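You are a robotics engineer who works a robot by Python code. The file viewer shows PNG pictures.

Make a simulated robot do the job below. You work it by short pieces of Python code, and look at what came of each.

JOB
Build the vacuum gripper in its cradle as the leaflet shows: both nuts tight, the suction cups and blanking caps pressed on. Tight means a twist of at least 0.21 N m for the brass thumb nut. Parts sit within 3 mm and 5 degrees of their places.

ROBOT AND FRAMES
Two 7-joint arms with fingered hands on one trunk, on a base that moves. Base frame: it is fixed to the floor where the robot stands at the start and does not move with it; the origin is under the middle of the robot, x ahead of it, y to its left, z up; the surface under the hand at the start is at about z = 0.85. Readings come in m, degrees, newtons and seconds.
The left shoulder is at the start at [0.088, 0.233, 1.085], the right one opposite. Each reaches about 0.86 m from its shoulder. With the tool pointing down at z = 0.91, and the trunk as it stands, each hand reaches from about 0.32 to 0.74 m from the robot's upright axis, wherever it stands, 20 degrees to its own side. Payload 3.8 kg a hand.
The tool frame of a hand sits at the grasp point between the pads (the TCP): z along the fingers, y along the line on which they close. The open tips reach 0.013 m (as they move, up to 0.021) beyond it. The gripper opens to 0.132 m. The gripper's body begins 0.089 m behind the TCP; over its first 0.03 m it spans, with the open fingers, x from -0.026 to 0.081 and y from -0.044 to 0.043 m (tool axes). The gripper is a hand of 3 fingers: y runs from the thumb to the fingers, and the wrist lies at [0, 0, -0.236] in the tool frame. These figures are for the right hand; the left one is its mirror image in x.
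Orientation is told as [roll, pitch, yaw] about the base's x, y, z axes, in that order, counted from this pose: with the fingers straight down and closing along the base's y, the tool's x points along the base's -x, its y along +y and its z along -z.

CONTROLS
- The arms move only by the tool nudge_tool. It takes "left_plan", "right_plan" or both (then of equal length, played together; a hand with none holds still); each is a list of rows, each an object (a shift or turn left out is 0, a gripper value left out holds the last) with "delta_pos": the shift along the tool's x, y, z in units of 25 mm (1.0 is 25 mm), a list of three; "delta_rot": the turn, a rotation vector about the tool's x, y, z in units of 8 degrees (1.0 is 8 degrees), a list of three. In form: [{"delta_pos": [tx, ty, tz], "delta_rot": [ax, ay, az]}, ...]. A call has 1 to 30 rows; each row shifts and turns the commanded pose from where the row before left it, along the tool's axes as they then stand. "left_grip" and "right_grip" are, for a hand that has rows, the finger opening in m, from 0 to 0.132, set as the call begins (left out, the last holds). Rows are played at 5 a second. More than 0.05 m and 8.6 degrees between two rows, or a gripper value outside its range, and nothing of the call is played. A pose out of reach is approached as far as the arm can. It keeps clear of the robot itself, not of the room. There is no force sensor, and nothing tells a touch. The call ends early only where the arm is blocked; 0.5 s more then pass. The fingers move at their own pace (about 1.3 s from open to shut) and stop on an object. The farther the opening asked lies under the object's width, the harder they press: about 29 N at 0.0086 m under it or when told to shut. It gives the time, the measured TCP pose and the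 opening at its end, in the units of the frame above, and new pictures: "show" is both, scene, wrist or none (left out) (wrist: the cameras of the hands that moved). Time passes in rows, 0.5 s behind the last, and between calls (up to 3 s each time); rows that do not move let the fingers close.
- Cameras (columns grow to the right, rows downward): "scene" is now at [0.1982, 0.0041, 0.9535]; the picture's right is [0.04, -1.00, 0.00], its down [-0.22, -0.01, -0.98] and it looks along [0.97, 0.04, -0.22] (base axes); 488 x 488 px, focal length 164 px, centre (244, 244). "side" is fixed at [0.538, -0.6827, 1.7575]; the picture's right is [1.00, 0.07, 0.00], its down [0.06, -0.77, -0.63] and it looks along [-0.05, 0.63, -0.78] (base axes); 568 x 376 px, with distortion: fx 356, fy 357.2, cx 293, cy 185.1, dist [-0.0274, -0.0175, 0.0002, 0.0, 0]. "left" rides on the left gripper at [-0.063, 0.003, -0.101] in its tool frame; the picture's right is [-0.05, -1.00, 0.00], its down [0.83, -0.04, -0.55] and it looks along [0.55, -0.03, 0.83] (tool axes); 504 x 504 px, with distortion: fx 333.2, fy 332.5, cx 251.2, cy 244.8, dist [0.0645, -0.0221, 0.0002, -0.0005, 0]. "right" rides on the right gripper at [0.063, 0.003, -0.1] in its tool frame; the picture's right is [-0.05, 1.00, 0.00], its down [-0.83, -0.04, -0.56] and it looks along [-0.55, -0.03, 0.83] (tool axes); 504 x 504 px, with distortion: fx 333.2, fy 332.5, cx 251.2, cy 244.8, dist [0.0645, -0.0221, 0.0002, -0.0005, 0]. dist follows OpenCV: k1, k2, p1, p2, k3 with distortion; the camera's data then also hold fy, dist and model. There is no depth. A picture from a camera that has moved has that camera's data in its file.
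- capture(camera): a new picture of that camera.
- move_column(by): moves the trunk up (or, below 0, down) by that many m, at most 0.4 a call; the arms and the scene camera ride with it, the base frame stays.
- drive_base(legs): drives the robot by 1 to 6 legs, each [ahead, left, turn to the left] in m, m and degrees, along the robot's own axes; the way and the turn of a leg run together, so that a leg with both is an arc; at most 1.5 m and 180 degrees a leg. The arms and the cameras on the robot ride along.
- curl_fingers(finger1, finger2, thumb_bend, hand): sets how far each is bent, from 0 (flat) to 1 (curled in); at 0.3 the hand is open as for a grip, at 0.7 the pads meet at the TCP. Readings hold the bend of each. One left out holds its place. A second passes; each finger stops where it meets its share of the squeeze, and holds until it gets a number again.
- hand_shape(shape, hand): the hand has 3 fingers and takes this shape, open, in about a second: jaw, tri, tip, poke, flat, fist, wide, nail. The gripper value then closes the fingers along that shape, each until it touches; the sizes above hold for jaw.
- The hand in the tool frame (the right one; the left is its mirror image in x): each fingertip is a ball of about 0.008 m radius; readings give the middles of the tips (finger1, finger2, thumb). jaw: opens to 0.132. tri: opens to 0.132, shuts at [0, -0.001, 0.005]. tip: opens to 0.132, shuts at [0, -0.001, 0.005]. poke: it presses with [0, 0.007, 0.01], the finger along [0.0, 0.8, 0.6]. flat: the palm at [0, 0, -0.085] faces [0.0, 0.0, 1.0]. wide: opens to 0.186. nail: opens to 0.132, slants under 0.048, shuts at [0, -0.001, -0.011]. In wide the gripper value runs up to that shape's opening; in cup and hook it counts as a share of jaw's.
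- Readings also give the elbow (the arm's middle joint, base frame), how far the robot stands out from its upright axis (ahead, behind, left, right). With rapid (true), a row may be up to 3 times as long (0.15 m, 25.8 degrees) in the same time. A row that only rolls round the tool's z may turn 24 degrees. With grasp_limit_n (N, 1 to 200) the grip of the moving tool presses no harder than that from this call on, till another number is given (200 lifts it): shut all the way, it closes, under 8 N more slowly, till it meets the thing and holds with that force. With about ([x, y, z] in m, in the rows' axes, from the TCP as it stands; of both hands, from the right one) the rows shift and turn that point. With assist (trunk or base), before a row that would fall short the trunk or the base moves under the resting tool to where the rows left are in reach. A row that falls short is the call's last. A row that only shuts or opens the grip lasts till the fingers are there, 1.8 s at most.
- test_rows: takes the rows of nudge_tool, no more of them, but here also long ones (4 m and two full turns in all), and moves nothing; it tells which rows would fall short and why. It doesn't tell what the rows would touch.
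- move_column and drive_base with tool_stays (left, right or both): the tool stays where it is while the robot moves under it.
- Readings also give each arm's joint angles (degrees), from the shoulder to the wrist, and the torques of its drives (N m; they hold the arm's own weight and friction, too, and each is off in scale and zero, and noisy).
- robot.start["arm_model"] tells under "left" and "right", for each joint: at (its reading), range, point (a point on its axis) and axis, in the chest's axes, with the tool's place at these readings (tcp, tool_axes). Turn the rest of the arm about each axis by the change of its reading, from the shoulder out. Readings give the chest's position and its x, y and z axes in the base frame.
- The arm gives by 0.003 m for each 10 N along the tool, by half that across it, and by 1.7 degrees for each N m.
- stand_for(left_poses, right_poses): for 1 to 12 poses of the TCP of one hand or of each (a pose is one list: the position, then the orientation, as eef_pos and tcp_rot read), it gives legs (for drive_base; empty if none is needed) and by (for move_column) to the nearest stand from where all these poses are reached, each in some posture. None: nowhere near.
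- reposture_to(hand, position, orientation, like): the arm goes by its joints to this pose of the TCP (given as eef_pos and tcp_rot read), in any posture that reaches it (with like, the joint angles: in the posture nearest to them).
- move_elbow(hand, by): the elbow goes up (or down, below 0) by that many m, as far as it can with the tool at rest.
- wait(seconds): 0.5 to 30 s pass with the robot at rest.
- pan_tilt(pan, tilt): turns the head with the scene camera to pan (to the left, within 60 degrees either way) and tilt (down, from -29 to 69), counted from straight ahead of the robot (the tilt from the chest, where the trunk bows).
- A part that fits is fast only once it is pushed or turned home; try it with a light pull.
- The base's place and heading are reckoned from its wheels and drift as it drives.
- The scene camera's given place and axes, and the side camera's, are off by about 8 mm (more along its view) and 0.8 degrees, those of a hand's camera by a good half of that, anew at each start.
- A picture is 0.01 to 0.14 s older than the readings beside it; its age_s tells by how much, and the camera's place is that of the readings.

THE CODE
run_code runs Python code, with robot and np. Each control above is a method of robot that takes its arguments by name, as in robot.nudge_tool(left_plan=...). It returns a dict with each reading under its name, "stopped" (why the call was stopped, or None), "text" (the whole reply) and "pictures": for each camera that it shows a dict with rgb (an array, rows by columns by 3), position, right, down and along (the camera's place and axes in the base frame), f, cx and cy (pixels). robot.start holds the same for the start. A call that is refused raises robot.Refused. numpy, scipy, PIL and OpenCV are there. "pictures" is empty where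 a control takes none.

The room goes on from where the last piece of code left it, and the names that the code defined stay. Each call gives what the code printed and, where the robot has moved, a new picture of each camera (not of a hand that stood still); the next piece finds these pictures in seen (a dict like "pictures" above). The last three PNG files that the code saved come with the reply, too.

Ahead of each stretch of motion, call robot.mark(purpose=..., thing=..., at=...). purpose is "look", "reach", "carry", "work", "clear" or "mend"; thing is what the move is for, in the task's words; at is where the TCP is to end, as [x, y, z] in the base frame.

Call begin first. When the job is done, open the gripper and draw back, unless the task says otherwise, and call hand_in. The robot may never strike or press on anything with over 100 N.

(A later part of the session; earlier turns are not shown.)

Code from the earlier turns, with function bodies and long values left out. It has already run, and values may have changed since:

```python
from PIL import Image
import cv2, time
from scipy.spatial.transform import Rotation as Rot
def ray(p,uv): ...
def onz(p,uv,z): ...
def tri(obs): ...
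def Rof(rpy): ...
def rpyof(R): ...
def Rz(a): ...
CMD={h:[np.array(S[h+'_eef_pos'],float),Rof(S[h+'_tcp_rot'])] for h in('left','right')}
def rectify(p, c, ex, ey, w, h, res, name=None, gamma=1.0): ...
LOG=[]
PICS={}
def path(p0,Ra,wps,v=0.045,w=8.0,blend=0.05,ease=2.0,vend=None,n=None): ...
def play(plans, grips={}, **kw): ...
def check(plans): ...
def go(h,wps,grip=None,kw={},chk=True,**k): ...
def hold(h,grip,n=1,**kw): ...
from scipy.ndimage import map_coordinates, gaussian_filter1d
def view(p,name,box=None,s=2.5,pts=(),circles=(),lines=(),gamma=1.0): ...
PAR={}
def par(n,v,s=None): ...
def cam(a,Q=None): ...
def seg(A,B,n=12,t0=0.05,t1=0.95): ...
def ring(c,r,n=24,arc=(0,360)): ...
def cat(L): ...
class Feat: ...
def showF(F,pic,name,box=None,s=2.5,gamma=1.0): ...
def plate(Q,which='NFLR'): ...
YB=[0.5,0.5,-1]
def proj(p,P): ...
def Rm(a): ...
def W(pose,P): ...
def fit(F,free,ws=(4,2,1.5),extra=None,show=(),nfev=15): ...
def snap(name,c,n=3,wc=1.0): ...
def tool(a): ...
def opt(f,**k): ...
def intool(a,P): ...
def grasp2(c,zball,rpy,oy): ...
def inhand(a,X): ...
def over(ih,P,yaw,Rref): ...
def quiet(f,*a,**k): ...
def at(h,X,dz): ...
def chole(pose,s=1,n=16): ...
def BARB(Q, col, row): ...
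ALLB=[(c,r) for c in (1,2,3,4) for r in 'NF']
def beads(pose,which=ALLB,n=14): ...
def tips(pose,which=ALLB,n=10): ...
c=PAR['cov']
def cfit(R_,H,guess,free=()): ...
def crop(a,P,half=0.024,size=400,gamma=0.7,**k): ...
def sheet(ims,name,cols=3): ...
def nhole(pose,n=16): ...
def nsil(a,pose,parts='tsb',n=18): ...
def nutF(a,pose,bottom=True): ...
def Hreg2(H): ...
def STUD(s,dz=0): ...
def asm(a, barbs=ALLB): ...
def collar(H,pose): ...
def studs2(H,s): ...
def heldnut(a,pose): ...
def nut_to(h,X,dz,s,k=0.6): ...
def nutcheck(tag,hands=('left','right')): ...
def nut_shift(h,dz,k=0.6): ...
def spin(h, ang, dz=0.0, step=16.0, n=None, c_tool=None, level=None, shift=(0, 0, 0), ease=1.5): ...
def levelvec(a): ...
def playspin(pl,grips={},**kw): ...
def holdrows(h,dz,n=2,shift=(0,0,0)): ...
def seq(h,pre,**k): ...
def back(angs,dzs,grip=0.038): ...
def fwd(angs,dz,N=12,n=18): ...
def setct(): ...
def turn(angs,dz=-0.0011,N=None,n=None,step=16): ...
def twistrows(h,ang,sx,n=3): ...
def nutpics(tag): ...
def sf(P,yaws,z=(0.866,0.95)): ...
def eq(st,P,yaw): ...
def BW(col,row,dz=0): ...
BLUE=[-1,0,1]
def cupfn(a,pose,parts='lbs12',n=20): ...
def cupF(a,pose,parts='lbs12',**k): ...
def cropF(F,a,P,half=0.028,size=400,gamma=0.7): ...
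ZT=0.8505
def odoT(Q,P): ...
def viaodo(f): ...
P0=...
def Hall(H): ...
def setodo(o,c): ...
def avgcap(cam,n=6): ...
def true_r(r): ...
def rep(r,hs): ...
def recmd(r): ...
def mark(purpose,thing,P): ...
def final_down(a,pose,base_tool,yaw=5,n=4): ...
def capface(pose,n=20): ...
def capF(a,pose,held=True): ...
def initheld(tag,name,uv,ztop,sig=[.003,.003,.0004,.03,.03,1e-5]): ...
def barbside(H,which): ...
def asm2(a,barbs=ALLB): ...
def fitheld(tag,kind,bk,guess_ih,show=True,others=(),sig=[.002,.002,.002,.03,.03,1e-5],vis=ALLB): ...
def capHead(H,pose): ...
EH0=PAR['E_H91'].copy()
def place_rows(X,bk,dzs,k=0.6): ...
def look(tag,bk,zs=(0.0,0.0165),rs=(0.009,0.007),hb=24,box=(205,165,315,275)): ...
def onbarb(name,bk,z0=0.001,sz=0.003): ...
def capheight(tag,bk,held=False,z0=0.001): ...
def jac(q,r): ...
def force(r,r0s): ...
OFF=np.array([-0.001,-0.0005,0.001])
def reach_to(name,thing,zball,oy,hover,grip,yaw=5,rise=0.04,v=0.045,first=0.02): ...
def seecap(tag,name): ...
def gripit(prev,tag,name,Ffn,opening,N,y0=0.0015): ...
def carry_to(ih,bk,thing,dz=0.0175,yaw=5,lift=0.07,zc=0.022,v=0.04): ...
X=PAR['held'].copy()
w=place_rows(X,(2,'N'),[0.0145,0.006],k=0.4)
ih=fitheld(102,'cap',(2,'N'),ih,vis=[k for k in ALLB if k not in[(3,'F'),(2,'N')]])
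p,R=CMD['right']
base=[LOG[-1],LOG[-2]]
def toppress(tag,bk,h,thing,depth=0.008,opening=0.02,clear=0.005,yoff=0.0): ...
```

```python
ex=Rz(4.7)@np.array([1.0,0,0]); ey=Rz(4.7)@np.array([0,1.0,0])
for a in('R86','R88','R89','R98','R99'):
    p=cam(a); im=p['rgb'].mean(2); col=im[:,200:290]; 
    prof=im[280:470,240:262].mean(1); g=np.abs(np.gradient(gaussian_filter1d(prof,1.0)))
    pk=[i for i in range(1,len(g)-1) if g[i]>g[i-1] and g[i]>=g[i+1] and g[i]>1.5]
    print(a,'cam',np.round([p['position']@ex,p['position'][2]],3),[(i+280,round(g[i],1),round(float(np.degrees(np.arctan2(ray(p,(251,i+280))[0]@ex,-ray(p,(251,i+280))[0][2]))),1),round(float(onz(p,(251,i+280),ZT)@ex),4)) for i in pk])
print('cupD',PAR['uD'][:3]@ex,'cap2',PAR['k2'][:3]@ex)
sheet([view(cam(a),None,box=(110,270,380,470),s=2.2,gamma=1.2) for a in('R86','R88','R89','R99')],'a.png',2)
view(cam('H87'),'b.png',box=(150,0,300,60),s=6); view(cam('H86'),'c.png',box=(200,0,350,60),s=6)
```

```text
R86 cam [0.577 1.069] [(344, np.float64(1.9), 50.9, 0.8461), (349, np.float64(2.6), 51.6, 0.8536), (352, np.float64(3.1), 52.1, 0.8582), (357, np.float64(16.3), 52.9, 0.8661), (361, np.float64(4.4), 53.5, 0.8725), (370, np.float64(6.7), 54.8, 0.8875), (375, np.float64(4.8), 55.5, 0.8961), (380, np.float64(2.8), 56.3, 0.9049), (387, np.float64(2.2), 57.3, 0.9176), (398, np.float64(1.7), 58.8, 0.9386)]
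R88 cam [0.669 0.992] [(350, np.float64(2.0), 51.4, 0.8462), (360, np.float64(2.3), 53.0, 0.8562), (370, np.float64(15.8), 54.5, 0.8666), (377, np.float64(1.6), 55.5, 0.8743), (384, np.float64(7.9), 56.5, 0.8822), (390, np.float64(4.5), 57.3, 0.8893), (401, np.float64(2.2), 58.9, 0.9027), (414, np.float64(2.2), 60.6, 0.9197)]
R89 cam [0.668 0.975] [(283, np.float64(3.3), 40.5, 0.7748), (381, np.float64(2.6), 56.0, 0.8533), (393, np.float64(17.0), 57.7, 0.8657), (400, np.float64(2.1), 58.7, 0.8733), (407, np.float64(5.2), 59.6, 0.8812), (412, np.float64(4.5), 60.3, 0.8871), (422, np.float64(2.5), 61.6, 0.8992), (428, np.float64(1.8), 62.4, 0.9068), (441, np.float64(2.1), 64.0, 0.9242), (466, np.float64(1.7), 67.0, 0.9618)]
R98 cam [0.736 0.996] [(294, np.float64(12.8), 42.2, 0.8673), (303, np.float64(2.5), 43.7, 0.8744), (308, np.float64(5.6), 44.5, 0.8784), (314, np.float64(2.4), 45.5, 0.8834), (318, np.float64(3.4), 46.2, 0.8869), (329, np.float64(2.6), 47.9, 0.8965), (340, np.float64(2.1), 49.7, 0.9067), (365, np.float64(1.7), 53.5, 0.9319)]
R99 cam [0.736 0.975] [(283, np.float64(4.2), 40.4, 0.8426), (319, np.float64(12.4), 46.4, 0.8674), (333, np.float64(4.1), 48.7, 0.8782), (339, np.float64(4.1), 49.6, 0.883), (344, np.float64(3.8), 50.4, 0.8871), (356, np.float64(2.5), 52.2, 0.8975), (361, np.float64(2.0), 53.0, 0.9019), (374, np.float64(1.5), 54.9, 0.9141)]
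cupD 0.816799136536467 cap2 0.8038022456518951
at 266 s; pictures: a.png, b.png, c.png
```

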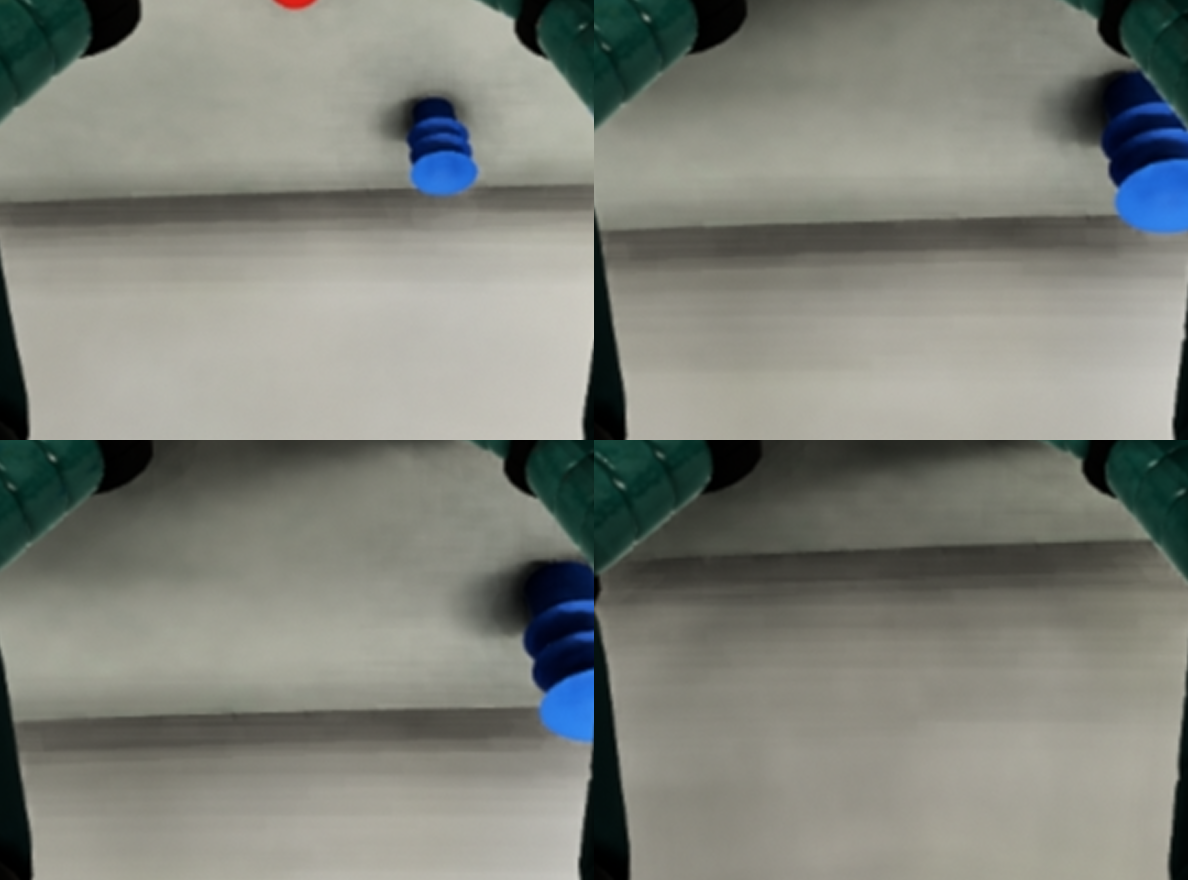

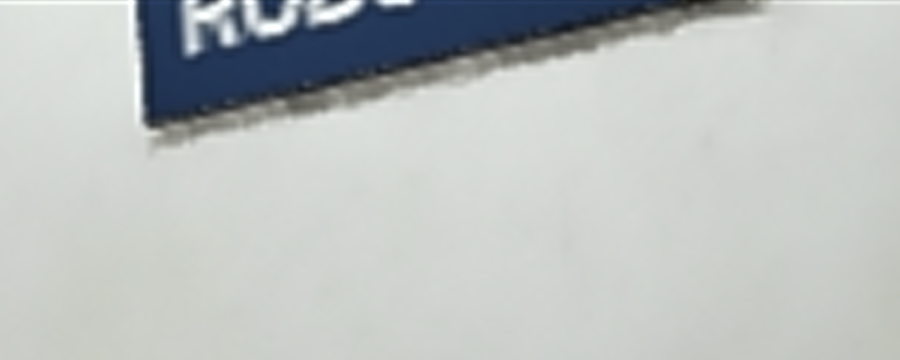

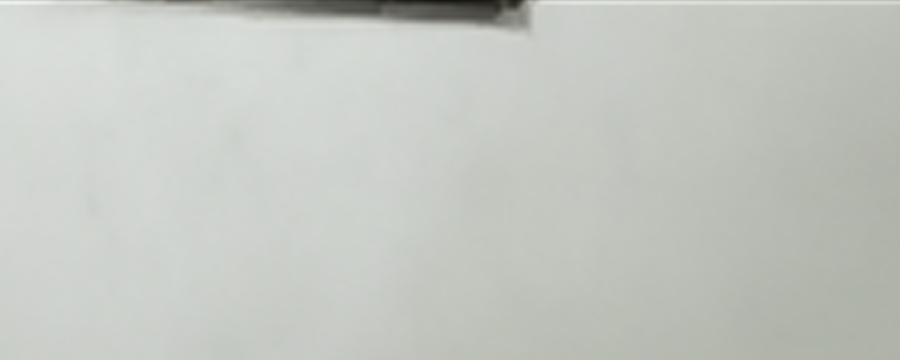

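```python
from scipy.ndimage import gaussian_filter
def sweep(a,b,c0,w,h,res=0.003,Ds=np.arange(0.84,1.0,0.008)):
    out=[]
    for D in Ds:
        c=ex*D+ey*c0[0]+[0,0,c0[1]]; I=[rectify(cam(k),c,-ey,[0,0,-1],w,h,res).mean(2) for k in(a,b)]
        I=[gaussian_filter(i,1.2)-gaussian_filter(i,6) for i in I]; I=[i[8:-8,8:-8] for i in I]
        out.append((round(D,3),round(float(np.corrcoef(I[0].ravel(),I[1].ravel())[0,1]),2)))
    return out
for a,b in(('H86','H87'),('H65','H87')):
    print(sweep(a,b,(0.2,1.33),0.45,0.3))
```

```text
[(np.float64(0.84), 0.53), (np.float64(0.848), 0.51), (np.float64(0.856), 0.5), (np.float64(0.864), 0.47), (np.float64(0.872), 0.44), (np.float64(0.88), 0.41), (np.float64(0.888), 0.38), (np.float64(0.896), 0.36), (np.float64(0.904), 0.34), (np.float64(0.912), 0.32), (np.float64(0.92), 0.3), (np.float64(0.928), 0.28), (np.float64(0.936), 0.26), (np.float64(0.944), 0.24), (np.float64(0.952), 0.24), (np.float64(0.96), 0.27), (np.float64(0.968), 0.3), (np.float64(0.976), 0.34), (np.float64(0.984), 0.37), (np.float64(0.992), 0.38), (np.float64(1.0), 0.37)]
[(np.float64(0.84), 0.47), (np.float64(0.848), 0.45), (np.float64(0.856), 0.44), (np.float64(0.864), 0.41), (np.float64(0.872), 0.39), (np.float64(0.88), 0.36), (np.float64(0.888), 0.33), (np.float64(0.896), 0.31), (np.float64(0.904), 0.3), (np.float64(0.912), 0.28), (np.float64(0.92), 0.27), (np.float64(0.928), 0.24), (np.float64(0.936), 0.22), (np.float64(0.944), 0.2), (np.float64(0.952), 0.19), (np.float64(0.96), 0.23), (np.float64(0.968), 0.27), (np.float64(0.976), 0.3), (np.float64(0.984), 0.33), (np.float64(0.992), 0.35), (np.float64(1.0), 0.34)]
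at 266 s; pictures: none, as the robot has not moved
```

```python
par('E_H87',[0,0,0,0.002,0.0176,0.002],np.repeat([0.01,0.02],3))
fit(Hall('H87')+[cupF('H87','uA')]+P0,['E_H87'],ws=(2,1.5),show=True)
for a,b in(('H86','H87'),('H65','H87')):
    print([(float(d),c) for d,c in sweep(a,b,(0.15,1.36),0.4,0.22,Ds=np.arange(0.80,1.04,0.01))])
print(tri([(cam('H87'),(268,23.3)),(cam('H86'),(239.2,22.5))])[0]@ex,tri([(cam('H87'),(245,40)),(cam('H86'),(215.3,33.3))])[0]@ex)
c=ex*0.9+ey*0.15+[0,0,1.36]
I=[rectify(cam(k),c,-ey,[0,0,-1],0.4,0.22,0.001).mean(2) for k in('H86','H87')]; I=[np.clip(128+25*(gaussian_filter(i,3)-gaussian_filter(i,20)),0,255).astype('uint8') for i in I]; Image.fromarray(np.vstack(I)).resize((800,880)).save('a.png')
```

```text
Traceback (most recent call last):
  File "code145", line 3, in <module>
    fit(Hall('H87')+[cupF('H87','uA')]+P0,['E_H87'],ws=(2,1.5),show=True)
    ~~~^^^^^^^^^^^^^^^^^^^^^^^^^^^^^^^^^^^^^^^^^^^^^^^^^^^^^^^^^^^^^^^^^^
  File "code15", line 27, in fit
    Q=Spy(PAR); Q.used=set(); f.fn(Q); dep.append(Q.used|{'cam_'+PICS[f.pic]['cam'],'E_'+f.pic})
                              ~~~~^^^
  File "code124", line 9, in <lambda>
    P0=[Pt('H87',lambda Q:W(Q['cs'],[-w,l,0]),(190/3.2,200+115/3.2)),Pt('H87',lambda Q:W(Q['crad'],[-pw,pl_,0]),(60/3.2,200+270/3.2)),Pt('H87',lambda Q:W(Q['crad'],[-pw,-pl_,0]),(988/3.2,200+374/3.2)),Pt('H87',lambda Q:W(Q['crad'],[pw,-pl_,0]),(945/3.2,200+226/3.2)),Pt('H87',lambda Q:W(Q['cs'],[-w,-l,0]),(857/3.2,200+137/3.2)),Pt('H87',lambda Q:Q['uA'][:3]+[0,0,0.0317],(1191/3.2,200+311/3.2)),Pt('H87',lambda Q:Q['uD'][:3]+[0,0,0.016],(931/3.2,200+98/3.2)),Pt('H87',lambda Q:Q['k1'][:3]+[0,0,0.007],(990/3.2,200+118/3.2))]
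                                     ^^
TypeError: bad operand type for unary -: 'list'
at 266 s; pictures: none, as the robot has not moved
```

```python
fit(Hall('H87')+[cupF('H87','uA')],['E_H87'],ws=(2,1.5),show=True)
for a,b in(('H86','H87'),('H65','H87')):
    print([(round(float(d),2),c) for d,c in sweep(a,b,(0.15,1.36),0.4,0.22,Ds=np.arange(0.80,1.04,0.01))])
print(tri([(cam('H87'),(268,23.3)),(cam('H86'),(239.2,22.5))])[0]@ex,tri([(cam('H87'),(245,40)),(cam('H86'),(215.3,33.3))])[0]@ex)
c=ex*0.9+ey*0.15+[0,0,1.36]
I=[rectify(cam(k),c,-ey,[0,0,-1],0.4,0.22,0.001).mean(2) for k in('H86','H87')]; I=[np.clip(128+25*(gaussian_filter(i,3)-gaussian_filter(i,20)),0,255).astype('uint8') for i in I]; Image.fromarray(np.vstack(I)).resize((800,880)).save('a.png')
```

```text
E_H87 [ 0.14 -0.27 -0.17  0.06  1.04  0.1 ] sd [0.27 0.38 0.14 0.13 0.06 0.04]
{'H87': (298, 0.17)}
[(0.8, 0.63), (0.81, 0.66), (0.82, 0.69), (0.83, 0.71), (0.84, 0.73), (0.85, 0.75), (0.86, 0.76), (0.87, 0.78), (0.88, 0.78), (0.89, 0.77), (0.9, 0.76), (0.91, 0.74), (0.92, 0.73), (0.93, 0.72), (0.94, 0.71), (0.95, 0.69), (0.96, 0.67), (0.97, 0.65), (0.98, 0.64), (0.99, 0.61), (1.0, 0.57), (1.01, 0.53), (1.02, 0.51), (1.03, 0.49)]
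[(0.8, 0.63), (0.81, 0.66), (0.82, 0.69), (0.83, 0.71), (0.84, 0.72), (0.85, 0.73), (0.86, 0.73), (0.87, 0.73), (0.88, 0.73), (0.89, 0.72), (0.9, 0.71), (0.91, 0.69), (0.92, 0.66), (0.93, 0.64), (0.94, 0.64), (0.95, 0.62), (0.96, 0.6), (0.97, 0.58), (0.98, 0.56), (0.99, 0.53), (1.0, 0.49), (1.01, 0.46), (1.02, 0.44), (1.03, 0.43)]
0.8888318411679267 0.8999965523934933
at 266 s; pictures: a.png
```

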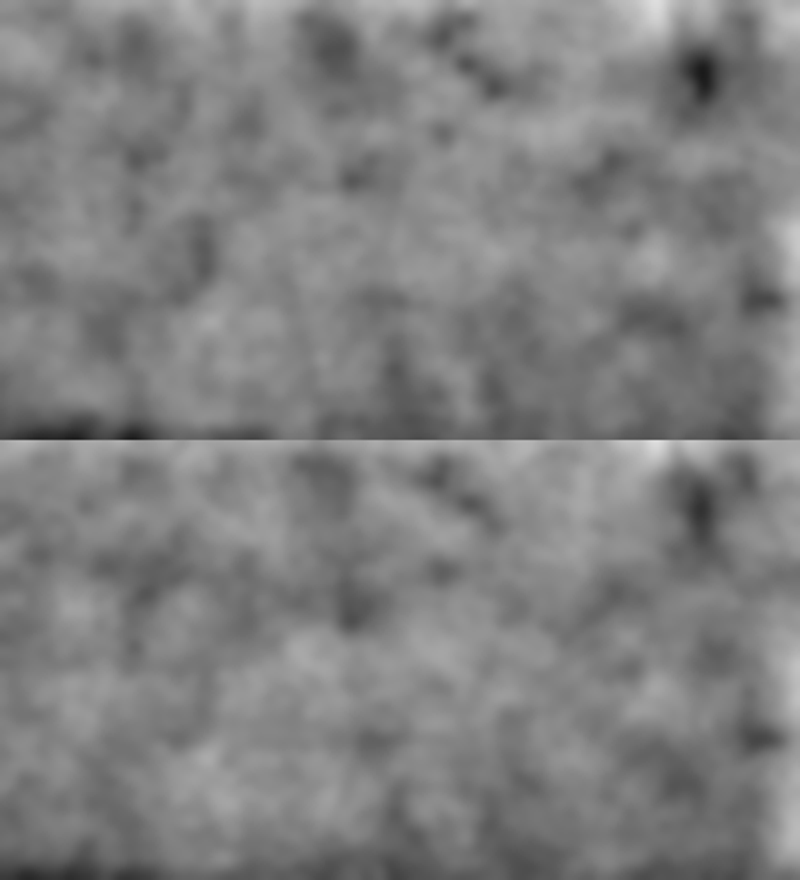

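```python
def reach_to(name,thing,zball,oy,hover,grip,yaw=5,rise=0.04,v=0.045,lean=0.0,pre_rows=1):
    R=Rot.from_rotvec(-ey*np.radians(lean)).as_matrix()@Rof([0.2,0,yaw])
    g,R=grasp2(PAR[name],ZT+zball,R,oy); g=g+OFF; p0,R0=CMD['right']; dirn=(g-p0)*[1,1,0]; L=np.linalg.norm(dirn); dirn/=L
    mark('reach',thing,g)
    rows=[(p0,R0)]*pre_rows+path(p0,R0,[(p0+[0,0,rise],None),(np.r_[(p0+dirn*min(0.13,L/2))[:2],p0[2]+rise],None),(g+[0,0,hover+0.05]-dirn*0.02,R),(g+[0,0,hover],R)],v=v,vend=0.008,blend=[0.02,0.05,0.04])
    if not check({'right':rows}): raise RuntimeError
    return play({'right':rows},{'right':grip})
def seecup(tag,name):
    a='R%s'%tag; snap(a,'right'); p=cam(a); u0=proj(p,PAR[name][:3]+[0,0,0.0317]); 
    par(name,[PAR[name][0],PAR[name][1],ZT,0,0,0],[.01,.01,.0005,1e-5,1e-5,1e-5])
    F=[opt(Feat(a,cupfn(a,name,'t'),chan=BLUE),teal=0.3)]; quiet(fit,F,[name],ws=(12,8,4))
    F=[cupF(a,name,'l')]; fit(F,[name],ws=(3,1.5),show=True); print('base in tool',intool(a,PAR[name][:3])*1000); showF(F,a,'a.png',box=(170,130,350,310),s=4,gamma=0.7)
# the shut fingers leave the cap first, then open on the way
reach_to('uD','blue suction cup',0.0265,0.002,0.02,0.036,lean=3,rise=0.035,pre_rows=0)
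seecup(106,'uD'); snap('H106','scene'); par('E_H106',EH0,np.repeat([0.0007,0.0015],3)); quiet(fit,Hall('H106'),['E_H106'],ws=(3,1.5))
view(cam('H106'),'b.png',box=(110,205,230,255),s=11,gamma=0.6,circles=[(BW(*k,z),r) for k in((2,'N'),(3,'F')) for z,r in((0,0.009),(0.0168,0.007))])
```

```text
t=269.3 right pos [0.8249, -0.0709, 0.9021] rot [0.4, -2.8, 5.0] gap 0.036 err mm [ 0.7  0.7 -0.6] deg [0.2 0.2 0. ]
   q [98.1, 98.0, -75.3, 65.6, 102.2, -86.1, -45.9] tau [8.49, 7.35, 6.01, -1.32, -0.17, 0.05, 0.04] bend [0.59, 0.59, 0.59] tips [[0.0115, 0.0259, 0.005], [-0.0124, 0.0263, 0.005], [0.0, -0.0272, 0.0036]]
uD [823.39 -69.12 851.51   0.    -0.     0.  ] sd [0.2  0.06 0.34 0.   0.   0.  ]
{'R106': (28, 0.16)}
base in tool [ 3.678   1.7827 50.5365]
at 269 s; pictures: scene, right, side, a.png, b.png
```

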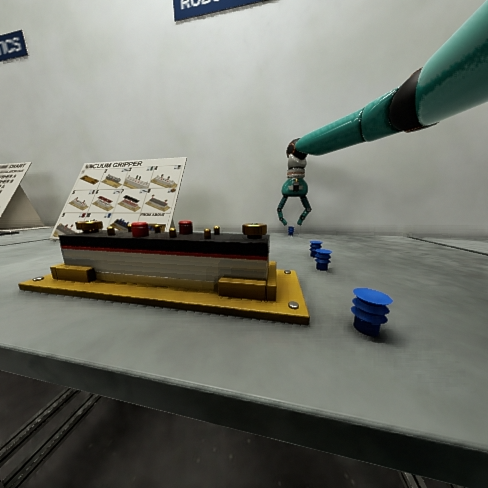

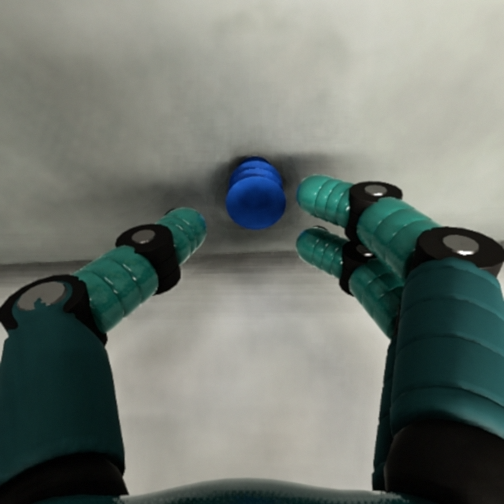

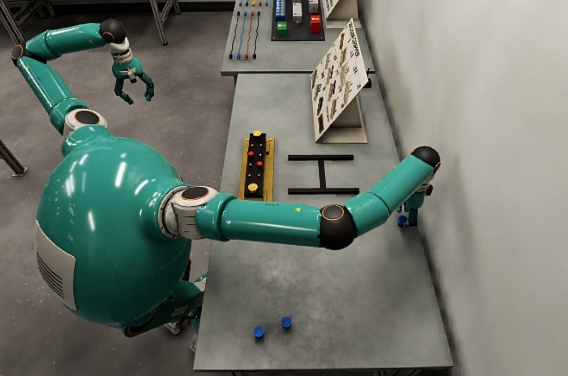

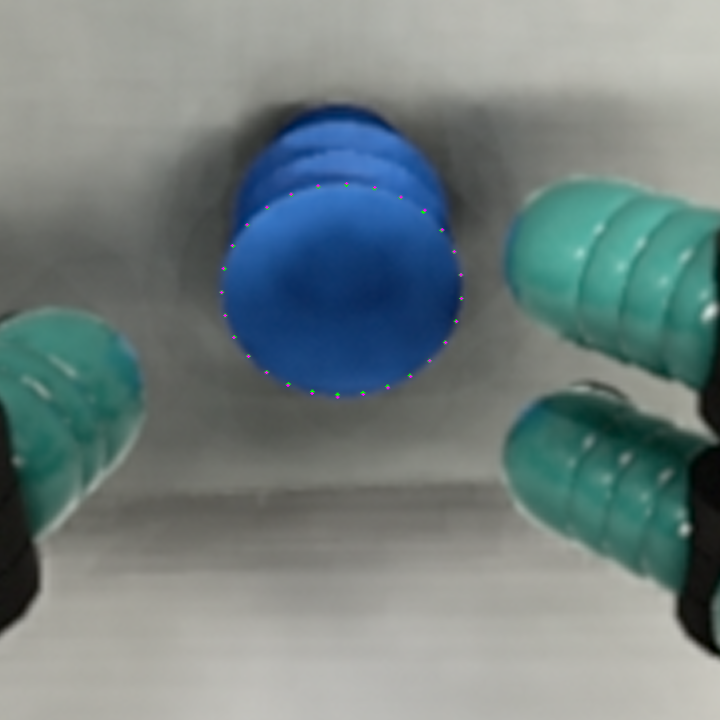

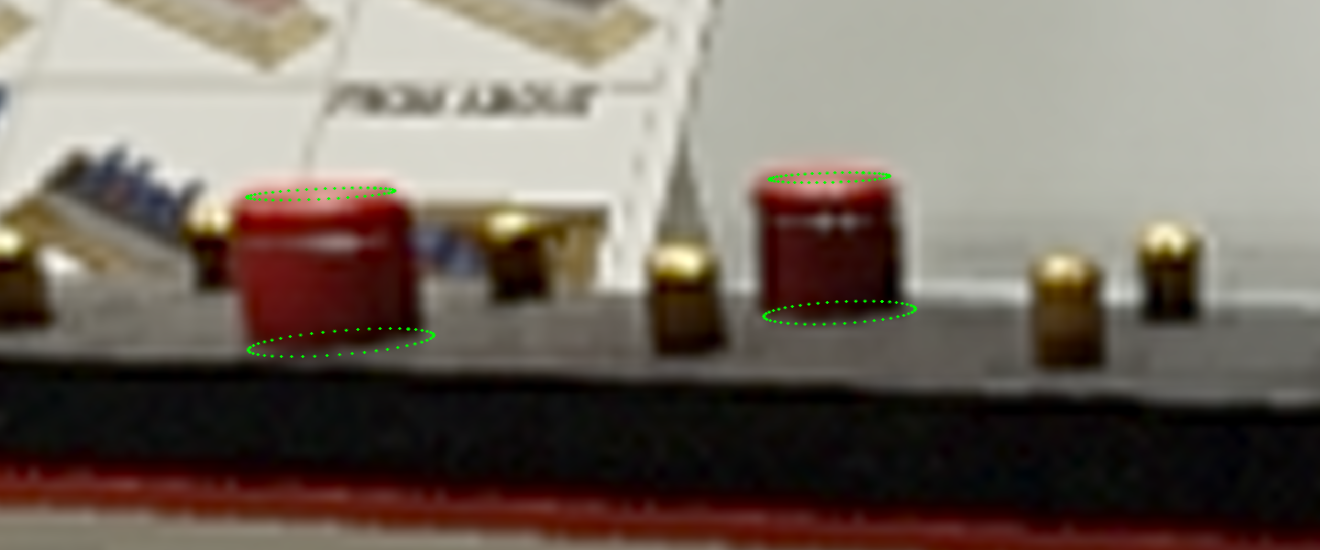

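```python
def cup_down(a,pose,zb=0.0255,oy=0.002,n=5,level=0.6):
    t,Q=tool(a); d=Q.T@(PAR[pose][:3]+[0,0,zb]-t)-np.array([0,oy,0.0047]); print('move',d*1000)
    p=CMD['right'][0]+CMD['right'][1]@d; R=Rot.from_rotvec(np.cross(Q[:,2],[0,0,-1])*level).as_matrix()@CMD['right'][1]
    return go('right',[(p+[0,0,0.012],R),(p,R)],n=n,blend=0.006,v=0.006)
def cupH(a,pose): return [opt(Feat(a,cupfn(a,pose,'l')),teal=0.55,thr=2),opt(Feat(a,cupfn(a,pose,'12'),sig=1.0),teal=0.1,thr=1.5),opt(Feat(a,cupfn(a,pose,'b'),sig=0.8),teal=0.1,thr=1.5)]
cup_down('R106','uD',level=0)
snap('R107','right'); F=cupH('R107','uD'); quiet(fit,F,['E_R107'],ws=(4,2,1.5)); print('cup base in tool',intool('R107',PAR['uD'][:3])*1000)
def gripcup(prev,tag,name,opening=0.015,N=9):
    r=hold('right',opening,grasp_limit_n=N); snap(tag,'right',4)
    for k in('position','_R','right','down','along'): PICS[tag][k]=PICS[prev][k]
    PAR['E_'+tag]=PAR['E_'+prev].copy()
    par('held',PAR[name],[.002,.002,.0006,.04,.04,1e-5]); Fh=cupH(tag,'held'); quiet(fit,Fh[:1],['held'],ws=(7,4)); fit(Fh,['held'],ws=(2.5,1.5),show=True)
    sheet([showF(F,prev,None,(185,150,325,290),4.5,gamma=0.6),showF(Fh,tag,None,(185,150,325,290),4.5,gamma=0.6)],'b.png',2); ih=inhand(tag,PAR['held']); print('in hand',ih[0]*1000,ih[1]); return ih
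ih=gripcup('R107','R108','uD')
```

```text
move [ 2.3947 -0.0799 20.3692]
t=270.6 right pos [0.8242, -0.0709, 0.8808] rot [0.4, -2.8, 5.0] gap 0.036 err mm [ 1.4  0.8 -1.4] deg [0.2 0.2 0. ]
   q [95.5, 98.0, -75.8, 67.0, 103.0, -83.0, -45.4] tau [7.82, 8.17, 5.91, -0.95, -0.06, 0.18, 0.03] bend [0.59, 0.59, 0.59] tips [[0.0115, 0.0259, 0.005], [-0.0124, 0.0263, 0.005], [0.0, -0.0272, 0.0036]]
cup base in tool [ 1.5389  2.2385 30.0997]
t=272.1 right pos [0.8242, -0.0709, 0.8807] rot [0.4, -2.8, 5.0] gap 0.0201 err mm [ 1.4  0.8 -1.5] deg [0.2 0.2 0. ]
   q [95.5, 98.1, -75.8, 67.0, 103.0, -83.0, -45.4] tau [8.1, 8.25, 5.9, -1.29, -0.1, 0.1, -0.01] bend [0.65, 0.65, 0.64] tips [[0.0119, 0.0169, 0.0047], [-0.0124, 0.0159, 0.0056], [-0.0004, -0.0185, 0.0033]]
held [823.4  -69.86 852.33   0.57  -0.46   0.  ] sd [0.24 0.21 0.27 0.41 0.29 0.  ]
{'R108': (52, 0.17)}
in hand [ 1.5559  1.5029 29.2787] [-0.0406 -0.0042 -0.9992]
at 272 s; pictures: scene, right, side, b.png
```

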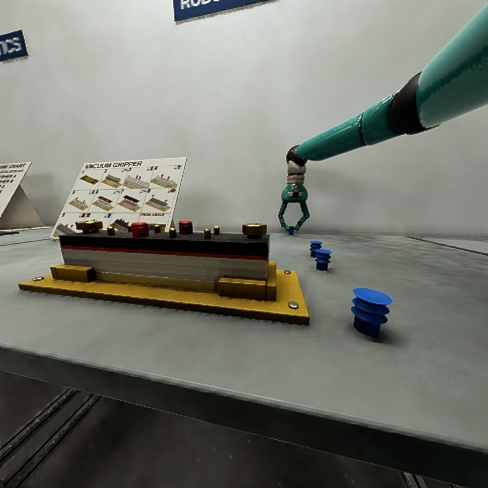

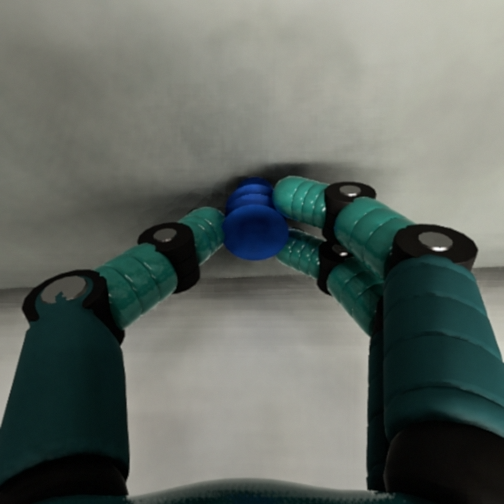

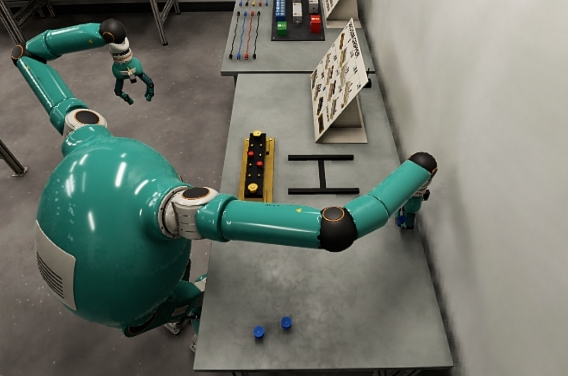

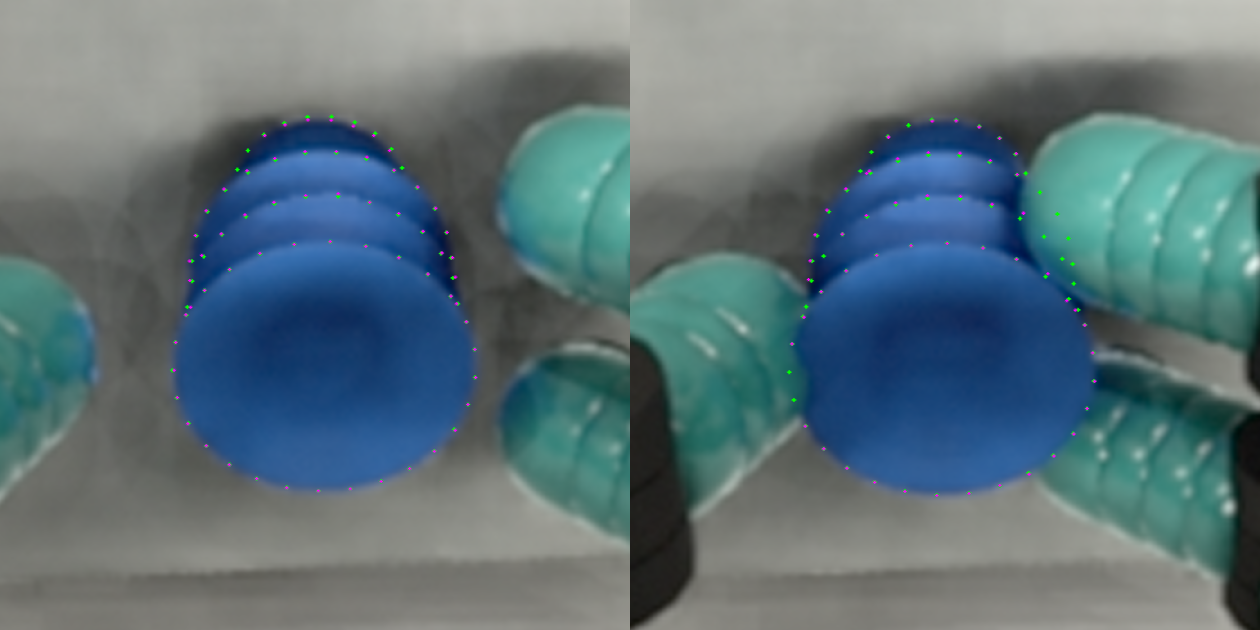

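```python
def cupHead(H,pose):
    C=cam(H)['position']
    def fn(Q):
        X=Q[pose]; r0=Q['cu'][0]; c=Rm(X[3:]).T@(C-X[:3]); a0=np.degrees(np.arctan2(c[1],c[0])); L=[ring([0,0,0],r0,8,(a0-45,a0+58))]
        for s in(1,-1):
            u=np.array([np.cos(np.radians(a0+s*88)),np.sin(np.radians(a0+s*88)),0])*r0; L.append(seg(u+[0,0,0.001],u+[0,0,0.009],6))
        return tuple(W(X,x) for x in cat(L))
    return [opt(Feat(H,fn),teal=0.3)]
def carry_to(ih,bk,thing,dz=0.0175,yaw=5,lift=0.07,zc=0.022,v=0.04,k=0.8):
    ihv=(ih[0],np.array([0,0,-1.0])+k*(ih[1]-[0,0,-1])); p,R=over(ihv,BW(*bk,dz),yaw,CMD['right'][1]); p=p+OFF; p0=CMD['right'][0]
    dirn=(p0-p)*[1,1,0]; dirn/=np.linalg.norm(dirn); mark('carry',thing,p)
    return go('right',[(p0+[0,0,lift]-0.005*dirn,None),(p+[0,0,zc]+0.03*dirn,R),(p,R)],v=v,vend=0.006,blend=[0.05,0.025])
FREE=[k for k in ALLB if k not in[(3,'F'),(2,'N')]]
OFF=np.array([-0.0005,0.0,0.0005])
carry_to(ih,(1,'F'),'blue suction cup',lift=0.08); FREE.remove((1,'F'))
ih=fitheld(109,'cup',(1,'F'),ih,vis=FREE)
```

```text
t=276.3 right pos [0.3717, 0.1618, 0.9656] rot [0.1, -1.9, 4.9] gap 0.0196 err mm [0.2 2.  0.8] deg [ 0.3 -0.  -0.1]
   q [121.8, 60.3, -70.3, 109.8, 104.8, -96.7, 40.6] tau [13.34, 3.45, 6.35, -1.33, -0.13, 0.06, -0.05] bend [0.65, 0.65, 0.64] tips [[0.012, 0.0159, 0.0051], [-0.0124, 0.0159, 0.0056], [0.0001, -0.0169, 0.0026]]
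hand only [ 0.7  0.2 17.8] both [ 1.2  0.1 17. ] tilt [-2.4 -0.8] in hand [ 0.9  0.8 30.1] [-0.02   0.04  -0.999] E [0.5 0.3 0.6]
at 276 s; pictures: scene, right, side, a.png
```

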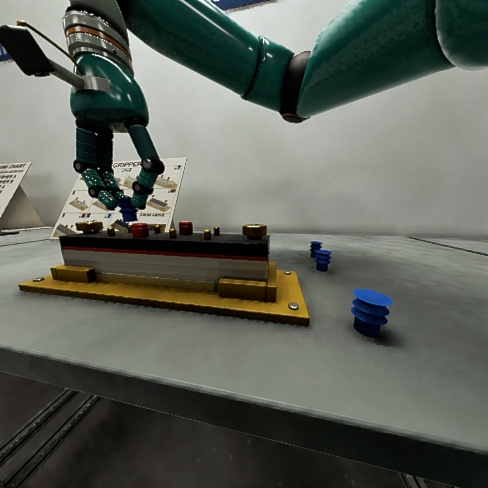

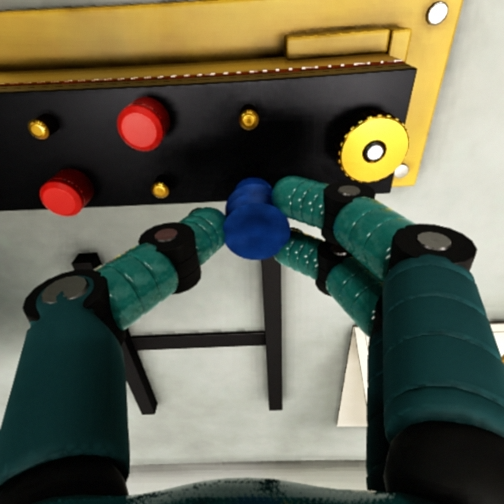

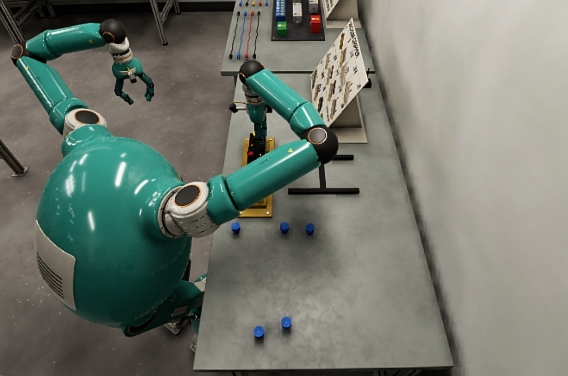

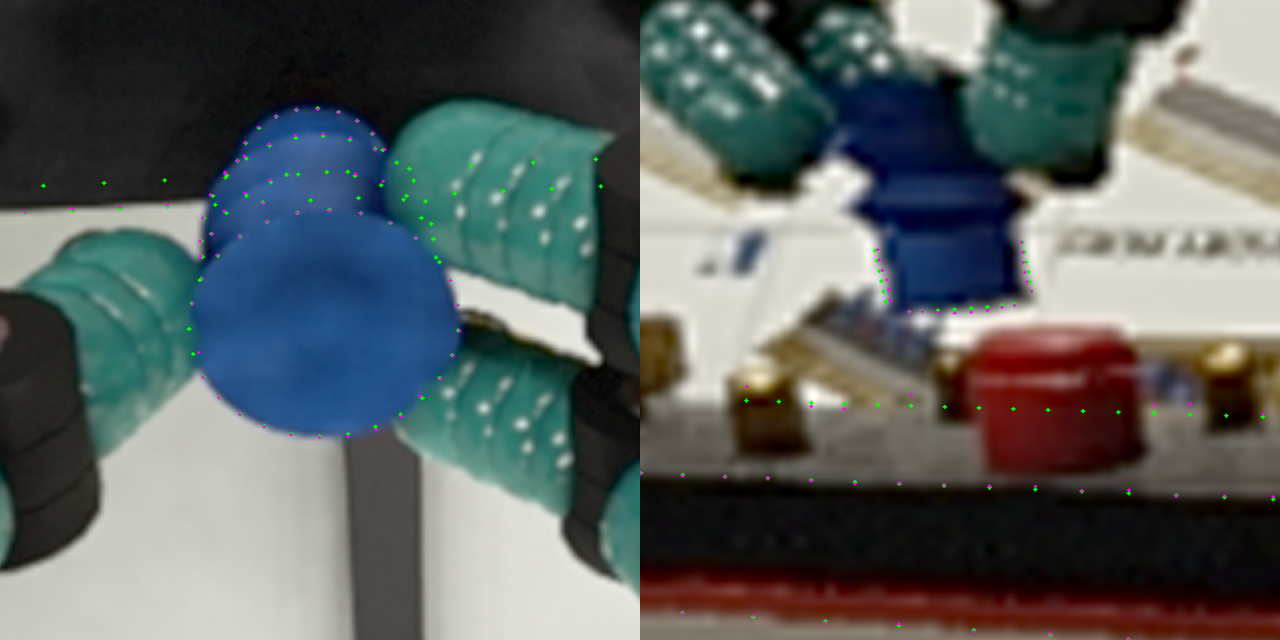

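```python
def lower_on(tag,bk,thing,dz=0.005,k=0.7,h0w=0.0):
    global ih,base
    X=PAR['held'].copy(); w=place_rows(X,bk,[0.0145,dz],k=k); base=[LOG[-1]]
    mark('carry',thing,w[-1][0])
    play({'right':path(*CMD['right'],w[:1],n=1)+path(*w[0],w[1:],n=4)})
    print('force',force(LOG[-1],base)); ih=fitheld(tag,'cup',bk,ih,vis=FREE)
PAR['held'][0]-=0.0002
lower_on(110,(1,'F'),'blue suction cup')
```

```text
t=277.6 right pos [0.3723, 0.1592, 0.9529] rot [1.6, -1.6, 4.9] gap 0.0179 err mm [1.5 0.4 0.1] deg [ 0.1 -0.1 -0.1]
   q [120.2, 61.4, -70.3, 112.1, 103.0, -94.5, 41.4] tau [12.76, 3.1, 6.36, -1.09, -0.12, 0.06, -0.01] bend [0.66, 0.67, 0.65] tips [[0.0119, 0.0149, 0.004], [-0.012, 0.0139, 0.0048], [0.0001, -0.0149, 0.0031]]
force [-0.2 -0.  -0.8]
hand only [-0.8 -0.6  6.2] both [-0.5 -0.7  5.6] tilt [-1.5  1.5] in hand [ 1.9  0.8 29.7] [-0.054  0.048 -0.997] E [0.4 0.4 0.6]
at 278 s; pictures: scene, right, side, a.png
```

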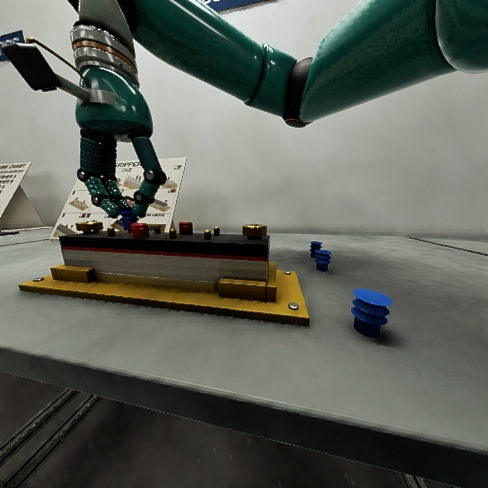

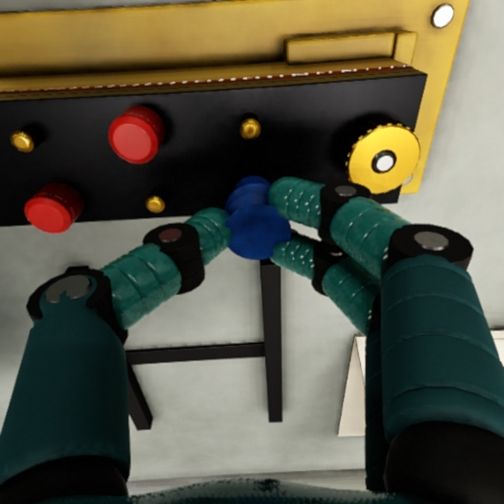

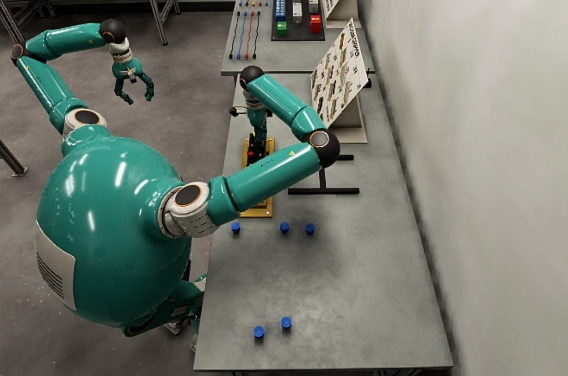

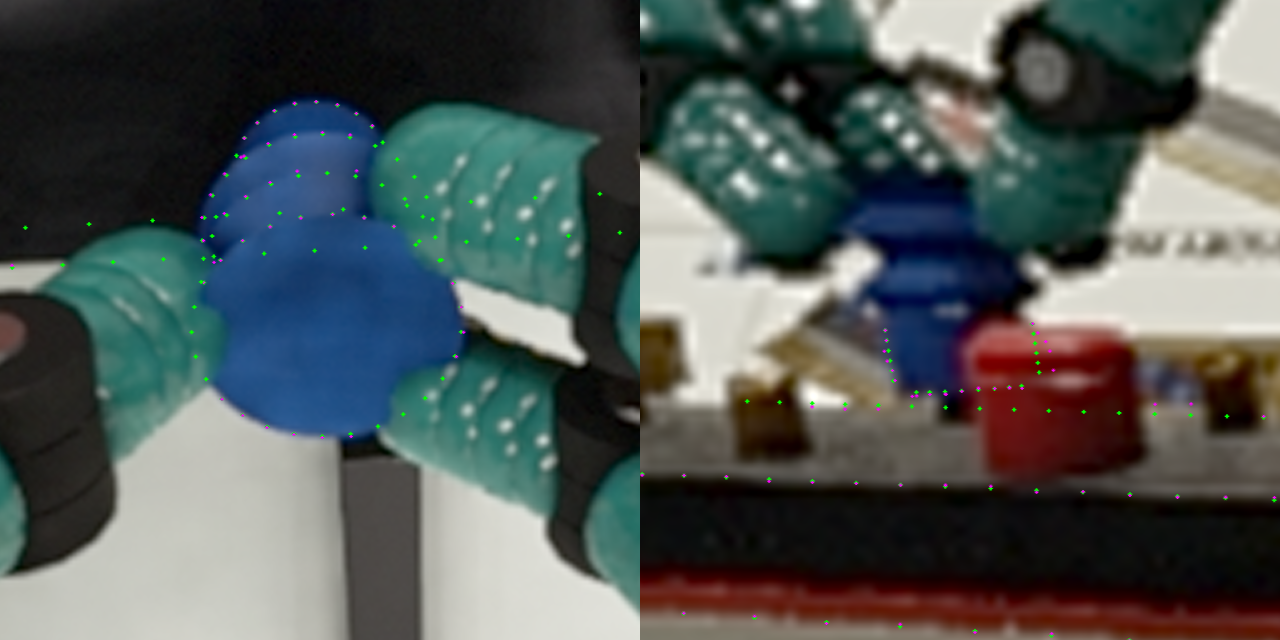

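```python
def cupheight(tag,bk,z0=0.001,held=True,head=True):
    a='R%s'%tag; H='H%s'%tag; onbarb('ob',bk,z0)
    F=cupH(a,'ob'); quiet(fit,F,['ob'],ws=(4,2,1.5)); h0=(PAR['ob'][:3]-BW(*bk))*1000
    Fh=cupHead(H,'ob')+[opt(Feat(H,cupfn(H,'ob','l'),chan=BLUE),teal=0.1)]; 
    if head: quiet(fit,F+Fh,['ob'],ws=(1.5,1.2))
    else: [f.search(1.5) for f in Fh]
    print(tag,'hand',np.round(h0,2),'both',np.round((PAR['ob'][:3]-BW(*bk))*1000,2),np.round(np.degrees(PAR['ob'][3:5]),1))
    u=np.round(proj(cam(H),BW(*bk,0.016))).astype(int)
    return [cropF(F,a,BW(*bk,0.02),0.026,600,0.55),cv2.resize(showF(Fh,H,None,(u[0]-24,u[1]-24,u[0]+24,u[1]+24),12,gamma=0.5),(600,600))]
def lookcup(tag,bk,**k):
    a='R%s'%tag; H='H%s'%tag; snap(a,'right',4); snap(H,'scene',4)
    quiet(fit,asm2(a,FREE)+[Feat(a,plate,chan=YB)],['E_'+a],ws=(6,3,1.5)); par('E_'+H,EH0,np.repeat([0.0007,0.0015],3)); quiet(fit,Hall(H),['E_'+H],ws=(3,1.5))
    sheet(cupheight(tag,bk,**k),'a.png',2)
p,R=CMD['right']; base=[LOG[-1],LOG[-2]]
mark('work','blue suction cup',p-[0,0,0.007])
play({'right':path(p,R,[(p+[0.0,0.0002,-0.0125],Rof([0.8,-1.0,5]))],n=4)},{'right':0.012},grasp_limit_n=14)
print('force',force(LOG[-1],base)); lookcup(111,(1,'F'))
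```

```text
t=278.7 right pos [0.3716, 0.1605, 0.9468] rot [1.3, -1.2, 4.9] gap 0.0168 err mm [0.8 1.5 6.5] deg [ 0.5 -0.2 -0.1]
   q [119.9, 61.3, -71.4, 111.8, 103.0, -93.3, 40.8] tau [7.02, 2.01, 2.1, -0.64, -0.17, 0.38, -0.07] bend [0.67, 0.67, 0.65] tips [[0.0123, 0.0146, 0.0045], [-0.0118, 0.0136, 0.0039], [0.0003, -0.014, 0.0022]]
force [ -0.3   1.5 -15. ]
111 hand [-0.66 -0.28  1.46] both [-0.42 -0.41  1.09] [-0.4 -0.2]
at 279 s; pictures: scene, right, side, a.png
```

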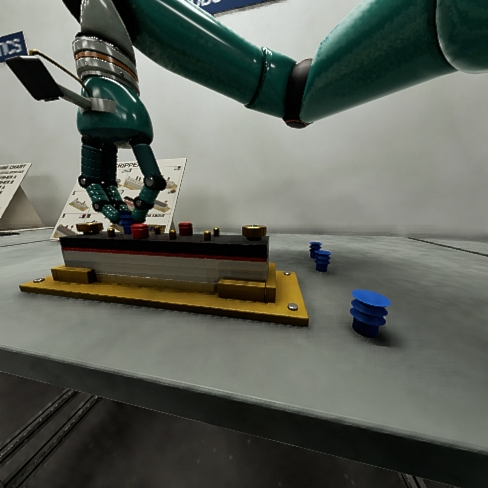

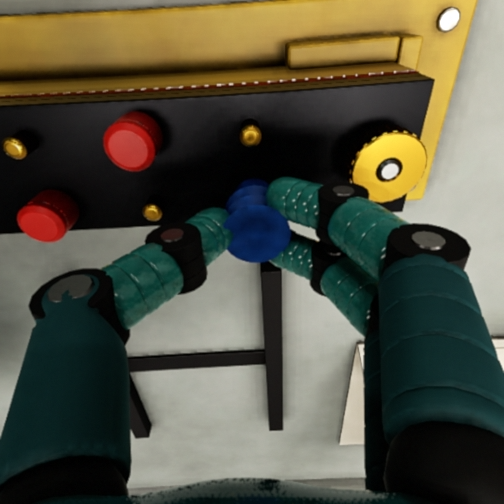

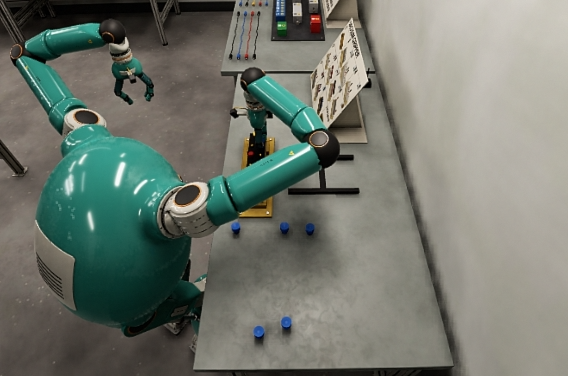

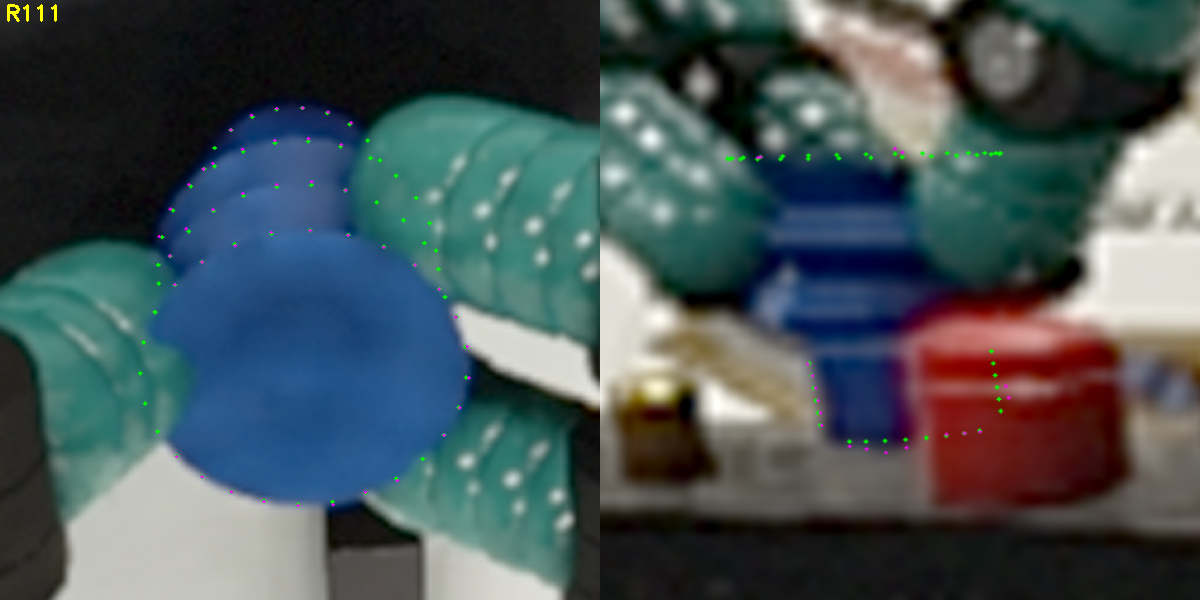

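```python
p,R=CMD['right']
play({'right':path(p,R,[(p+[0,0,0.009],R)],n=3)})
print('force',force(LOG[-1],base)); lookcup(112,(1,'F'))
```

```text
t=279.8 right pos [0.3715, 0.1595, 0.9485] rot [0.8, -1.0, 5.0] gap 0.0146 err mm [ 0.7  0.5 -0.8] deg [ 0. -0.  0.]
   q [120.1, 61.1, -71.3, 111.4, 103.5, -93.8, 40.7] tau [14.04, 2.95, 6.97, -1.69, -0.22, 0.24, -0.07] bend [0.66, 0.67, 0.65] tips [[0.0122, 0.014, 0.0047], [-0.0124, 0.0131, 0.0054], [-0.0003, -0.0138, 0.0028]]
force [-0.3  0.9  1.8]
112 hand [-0.66 -0.37  1.36] both [-0.27 -0.41  0.58] [-0.1  0. ]
at 280 s; pictures: scene, side, a.png
```

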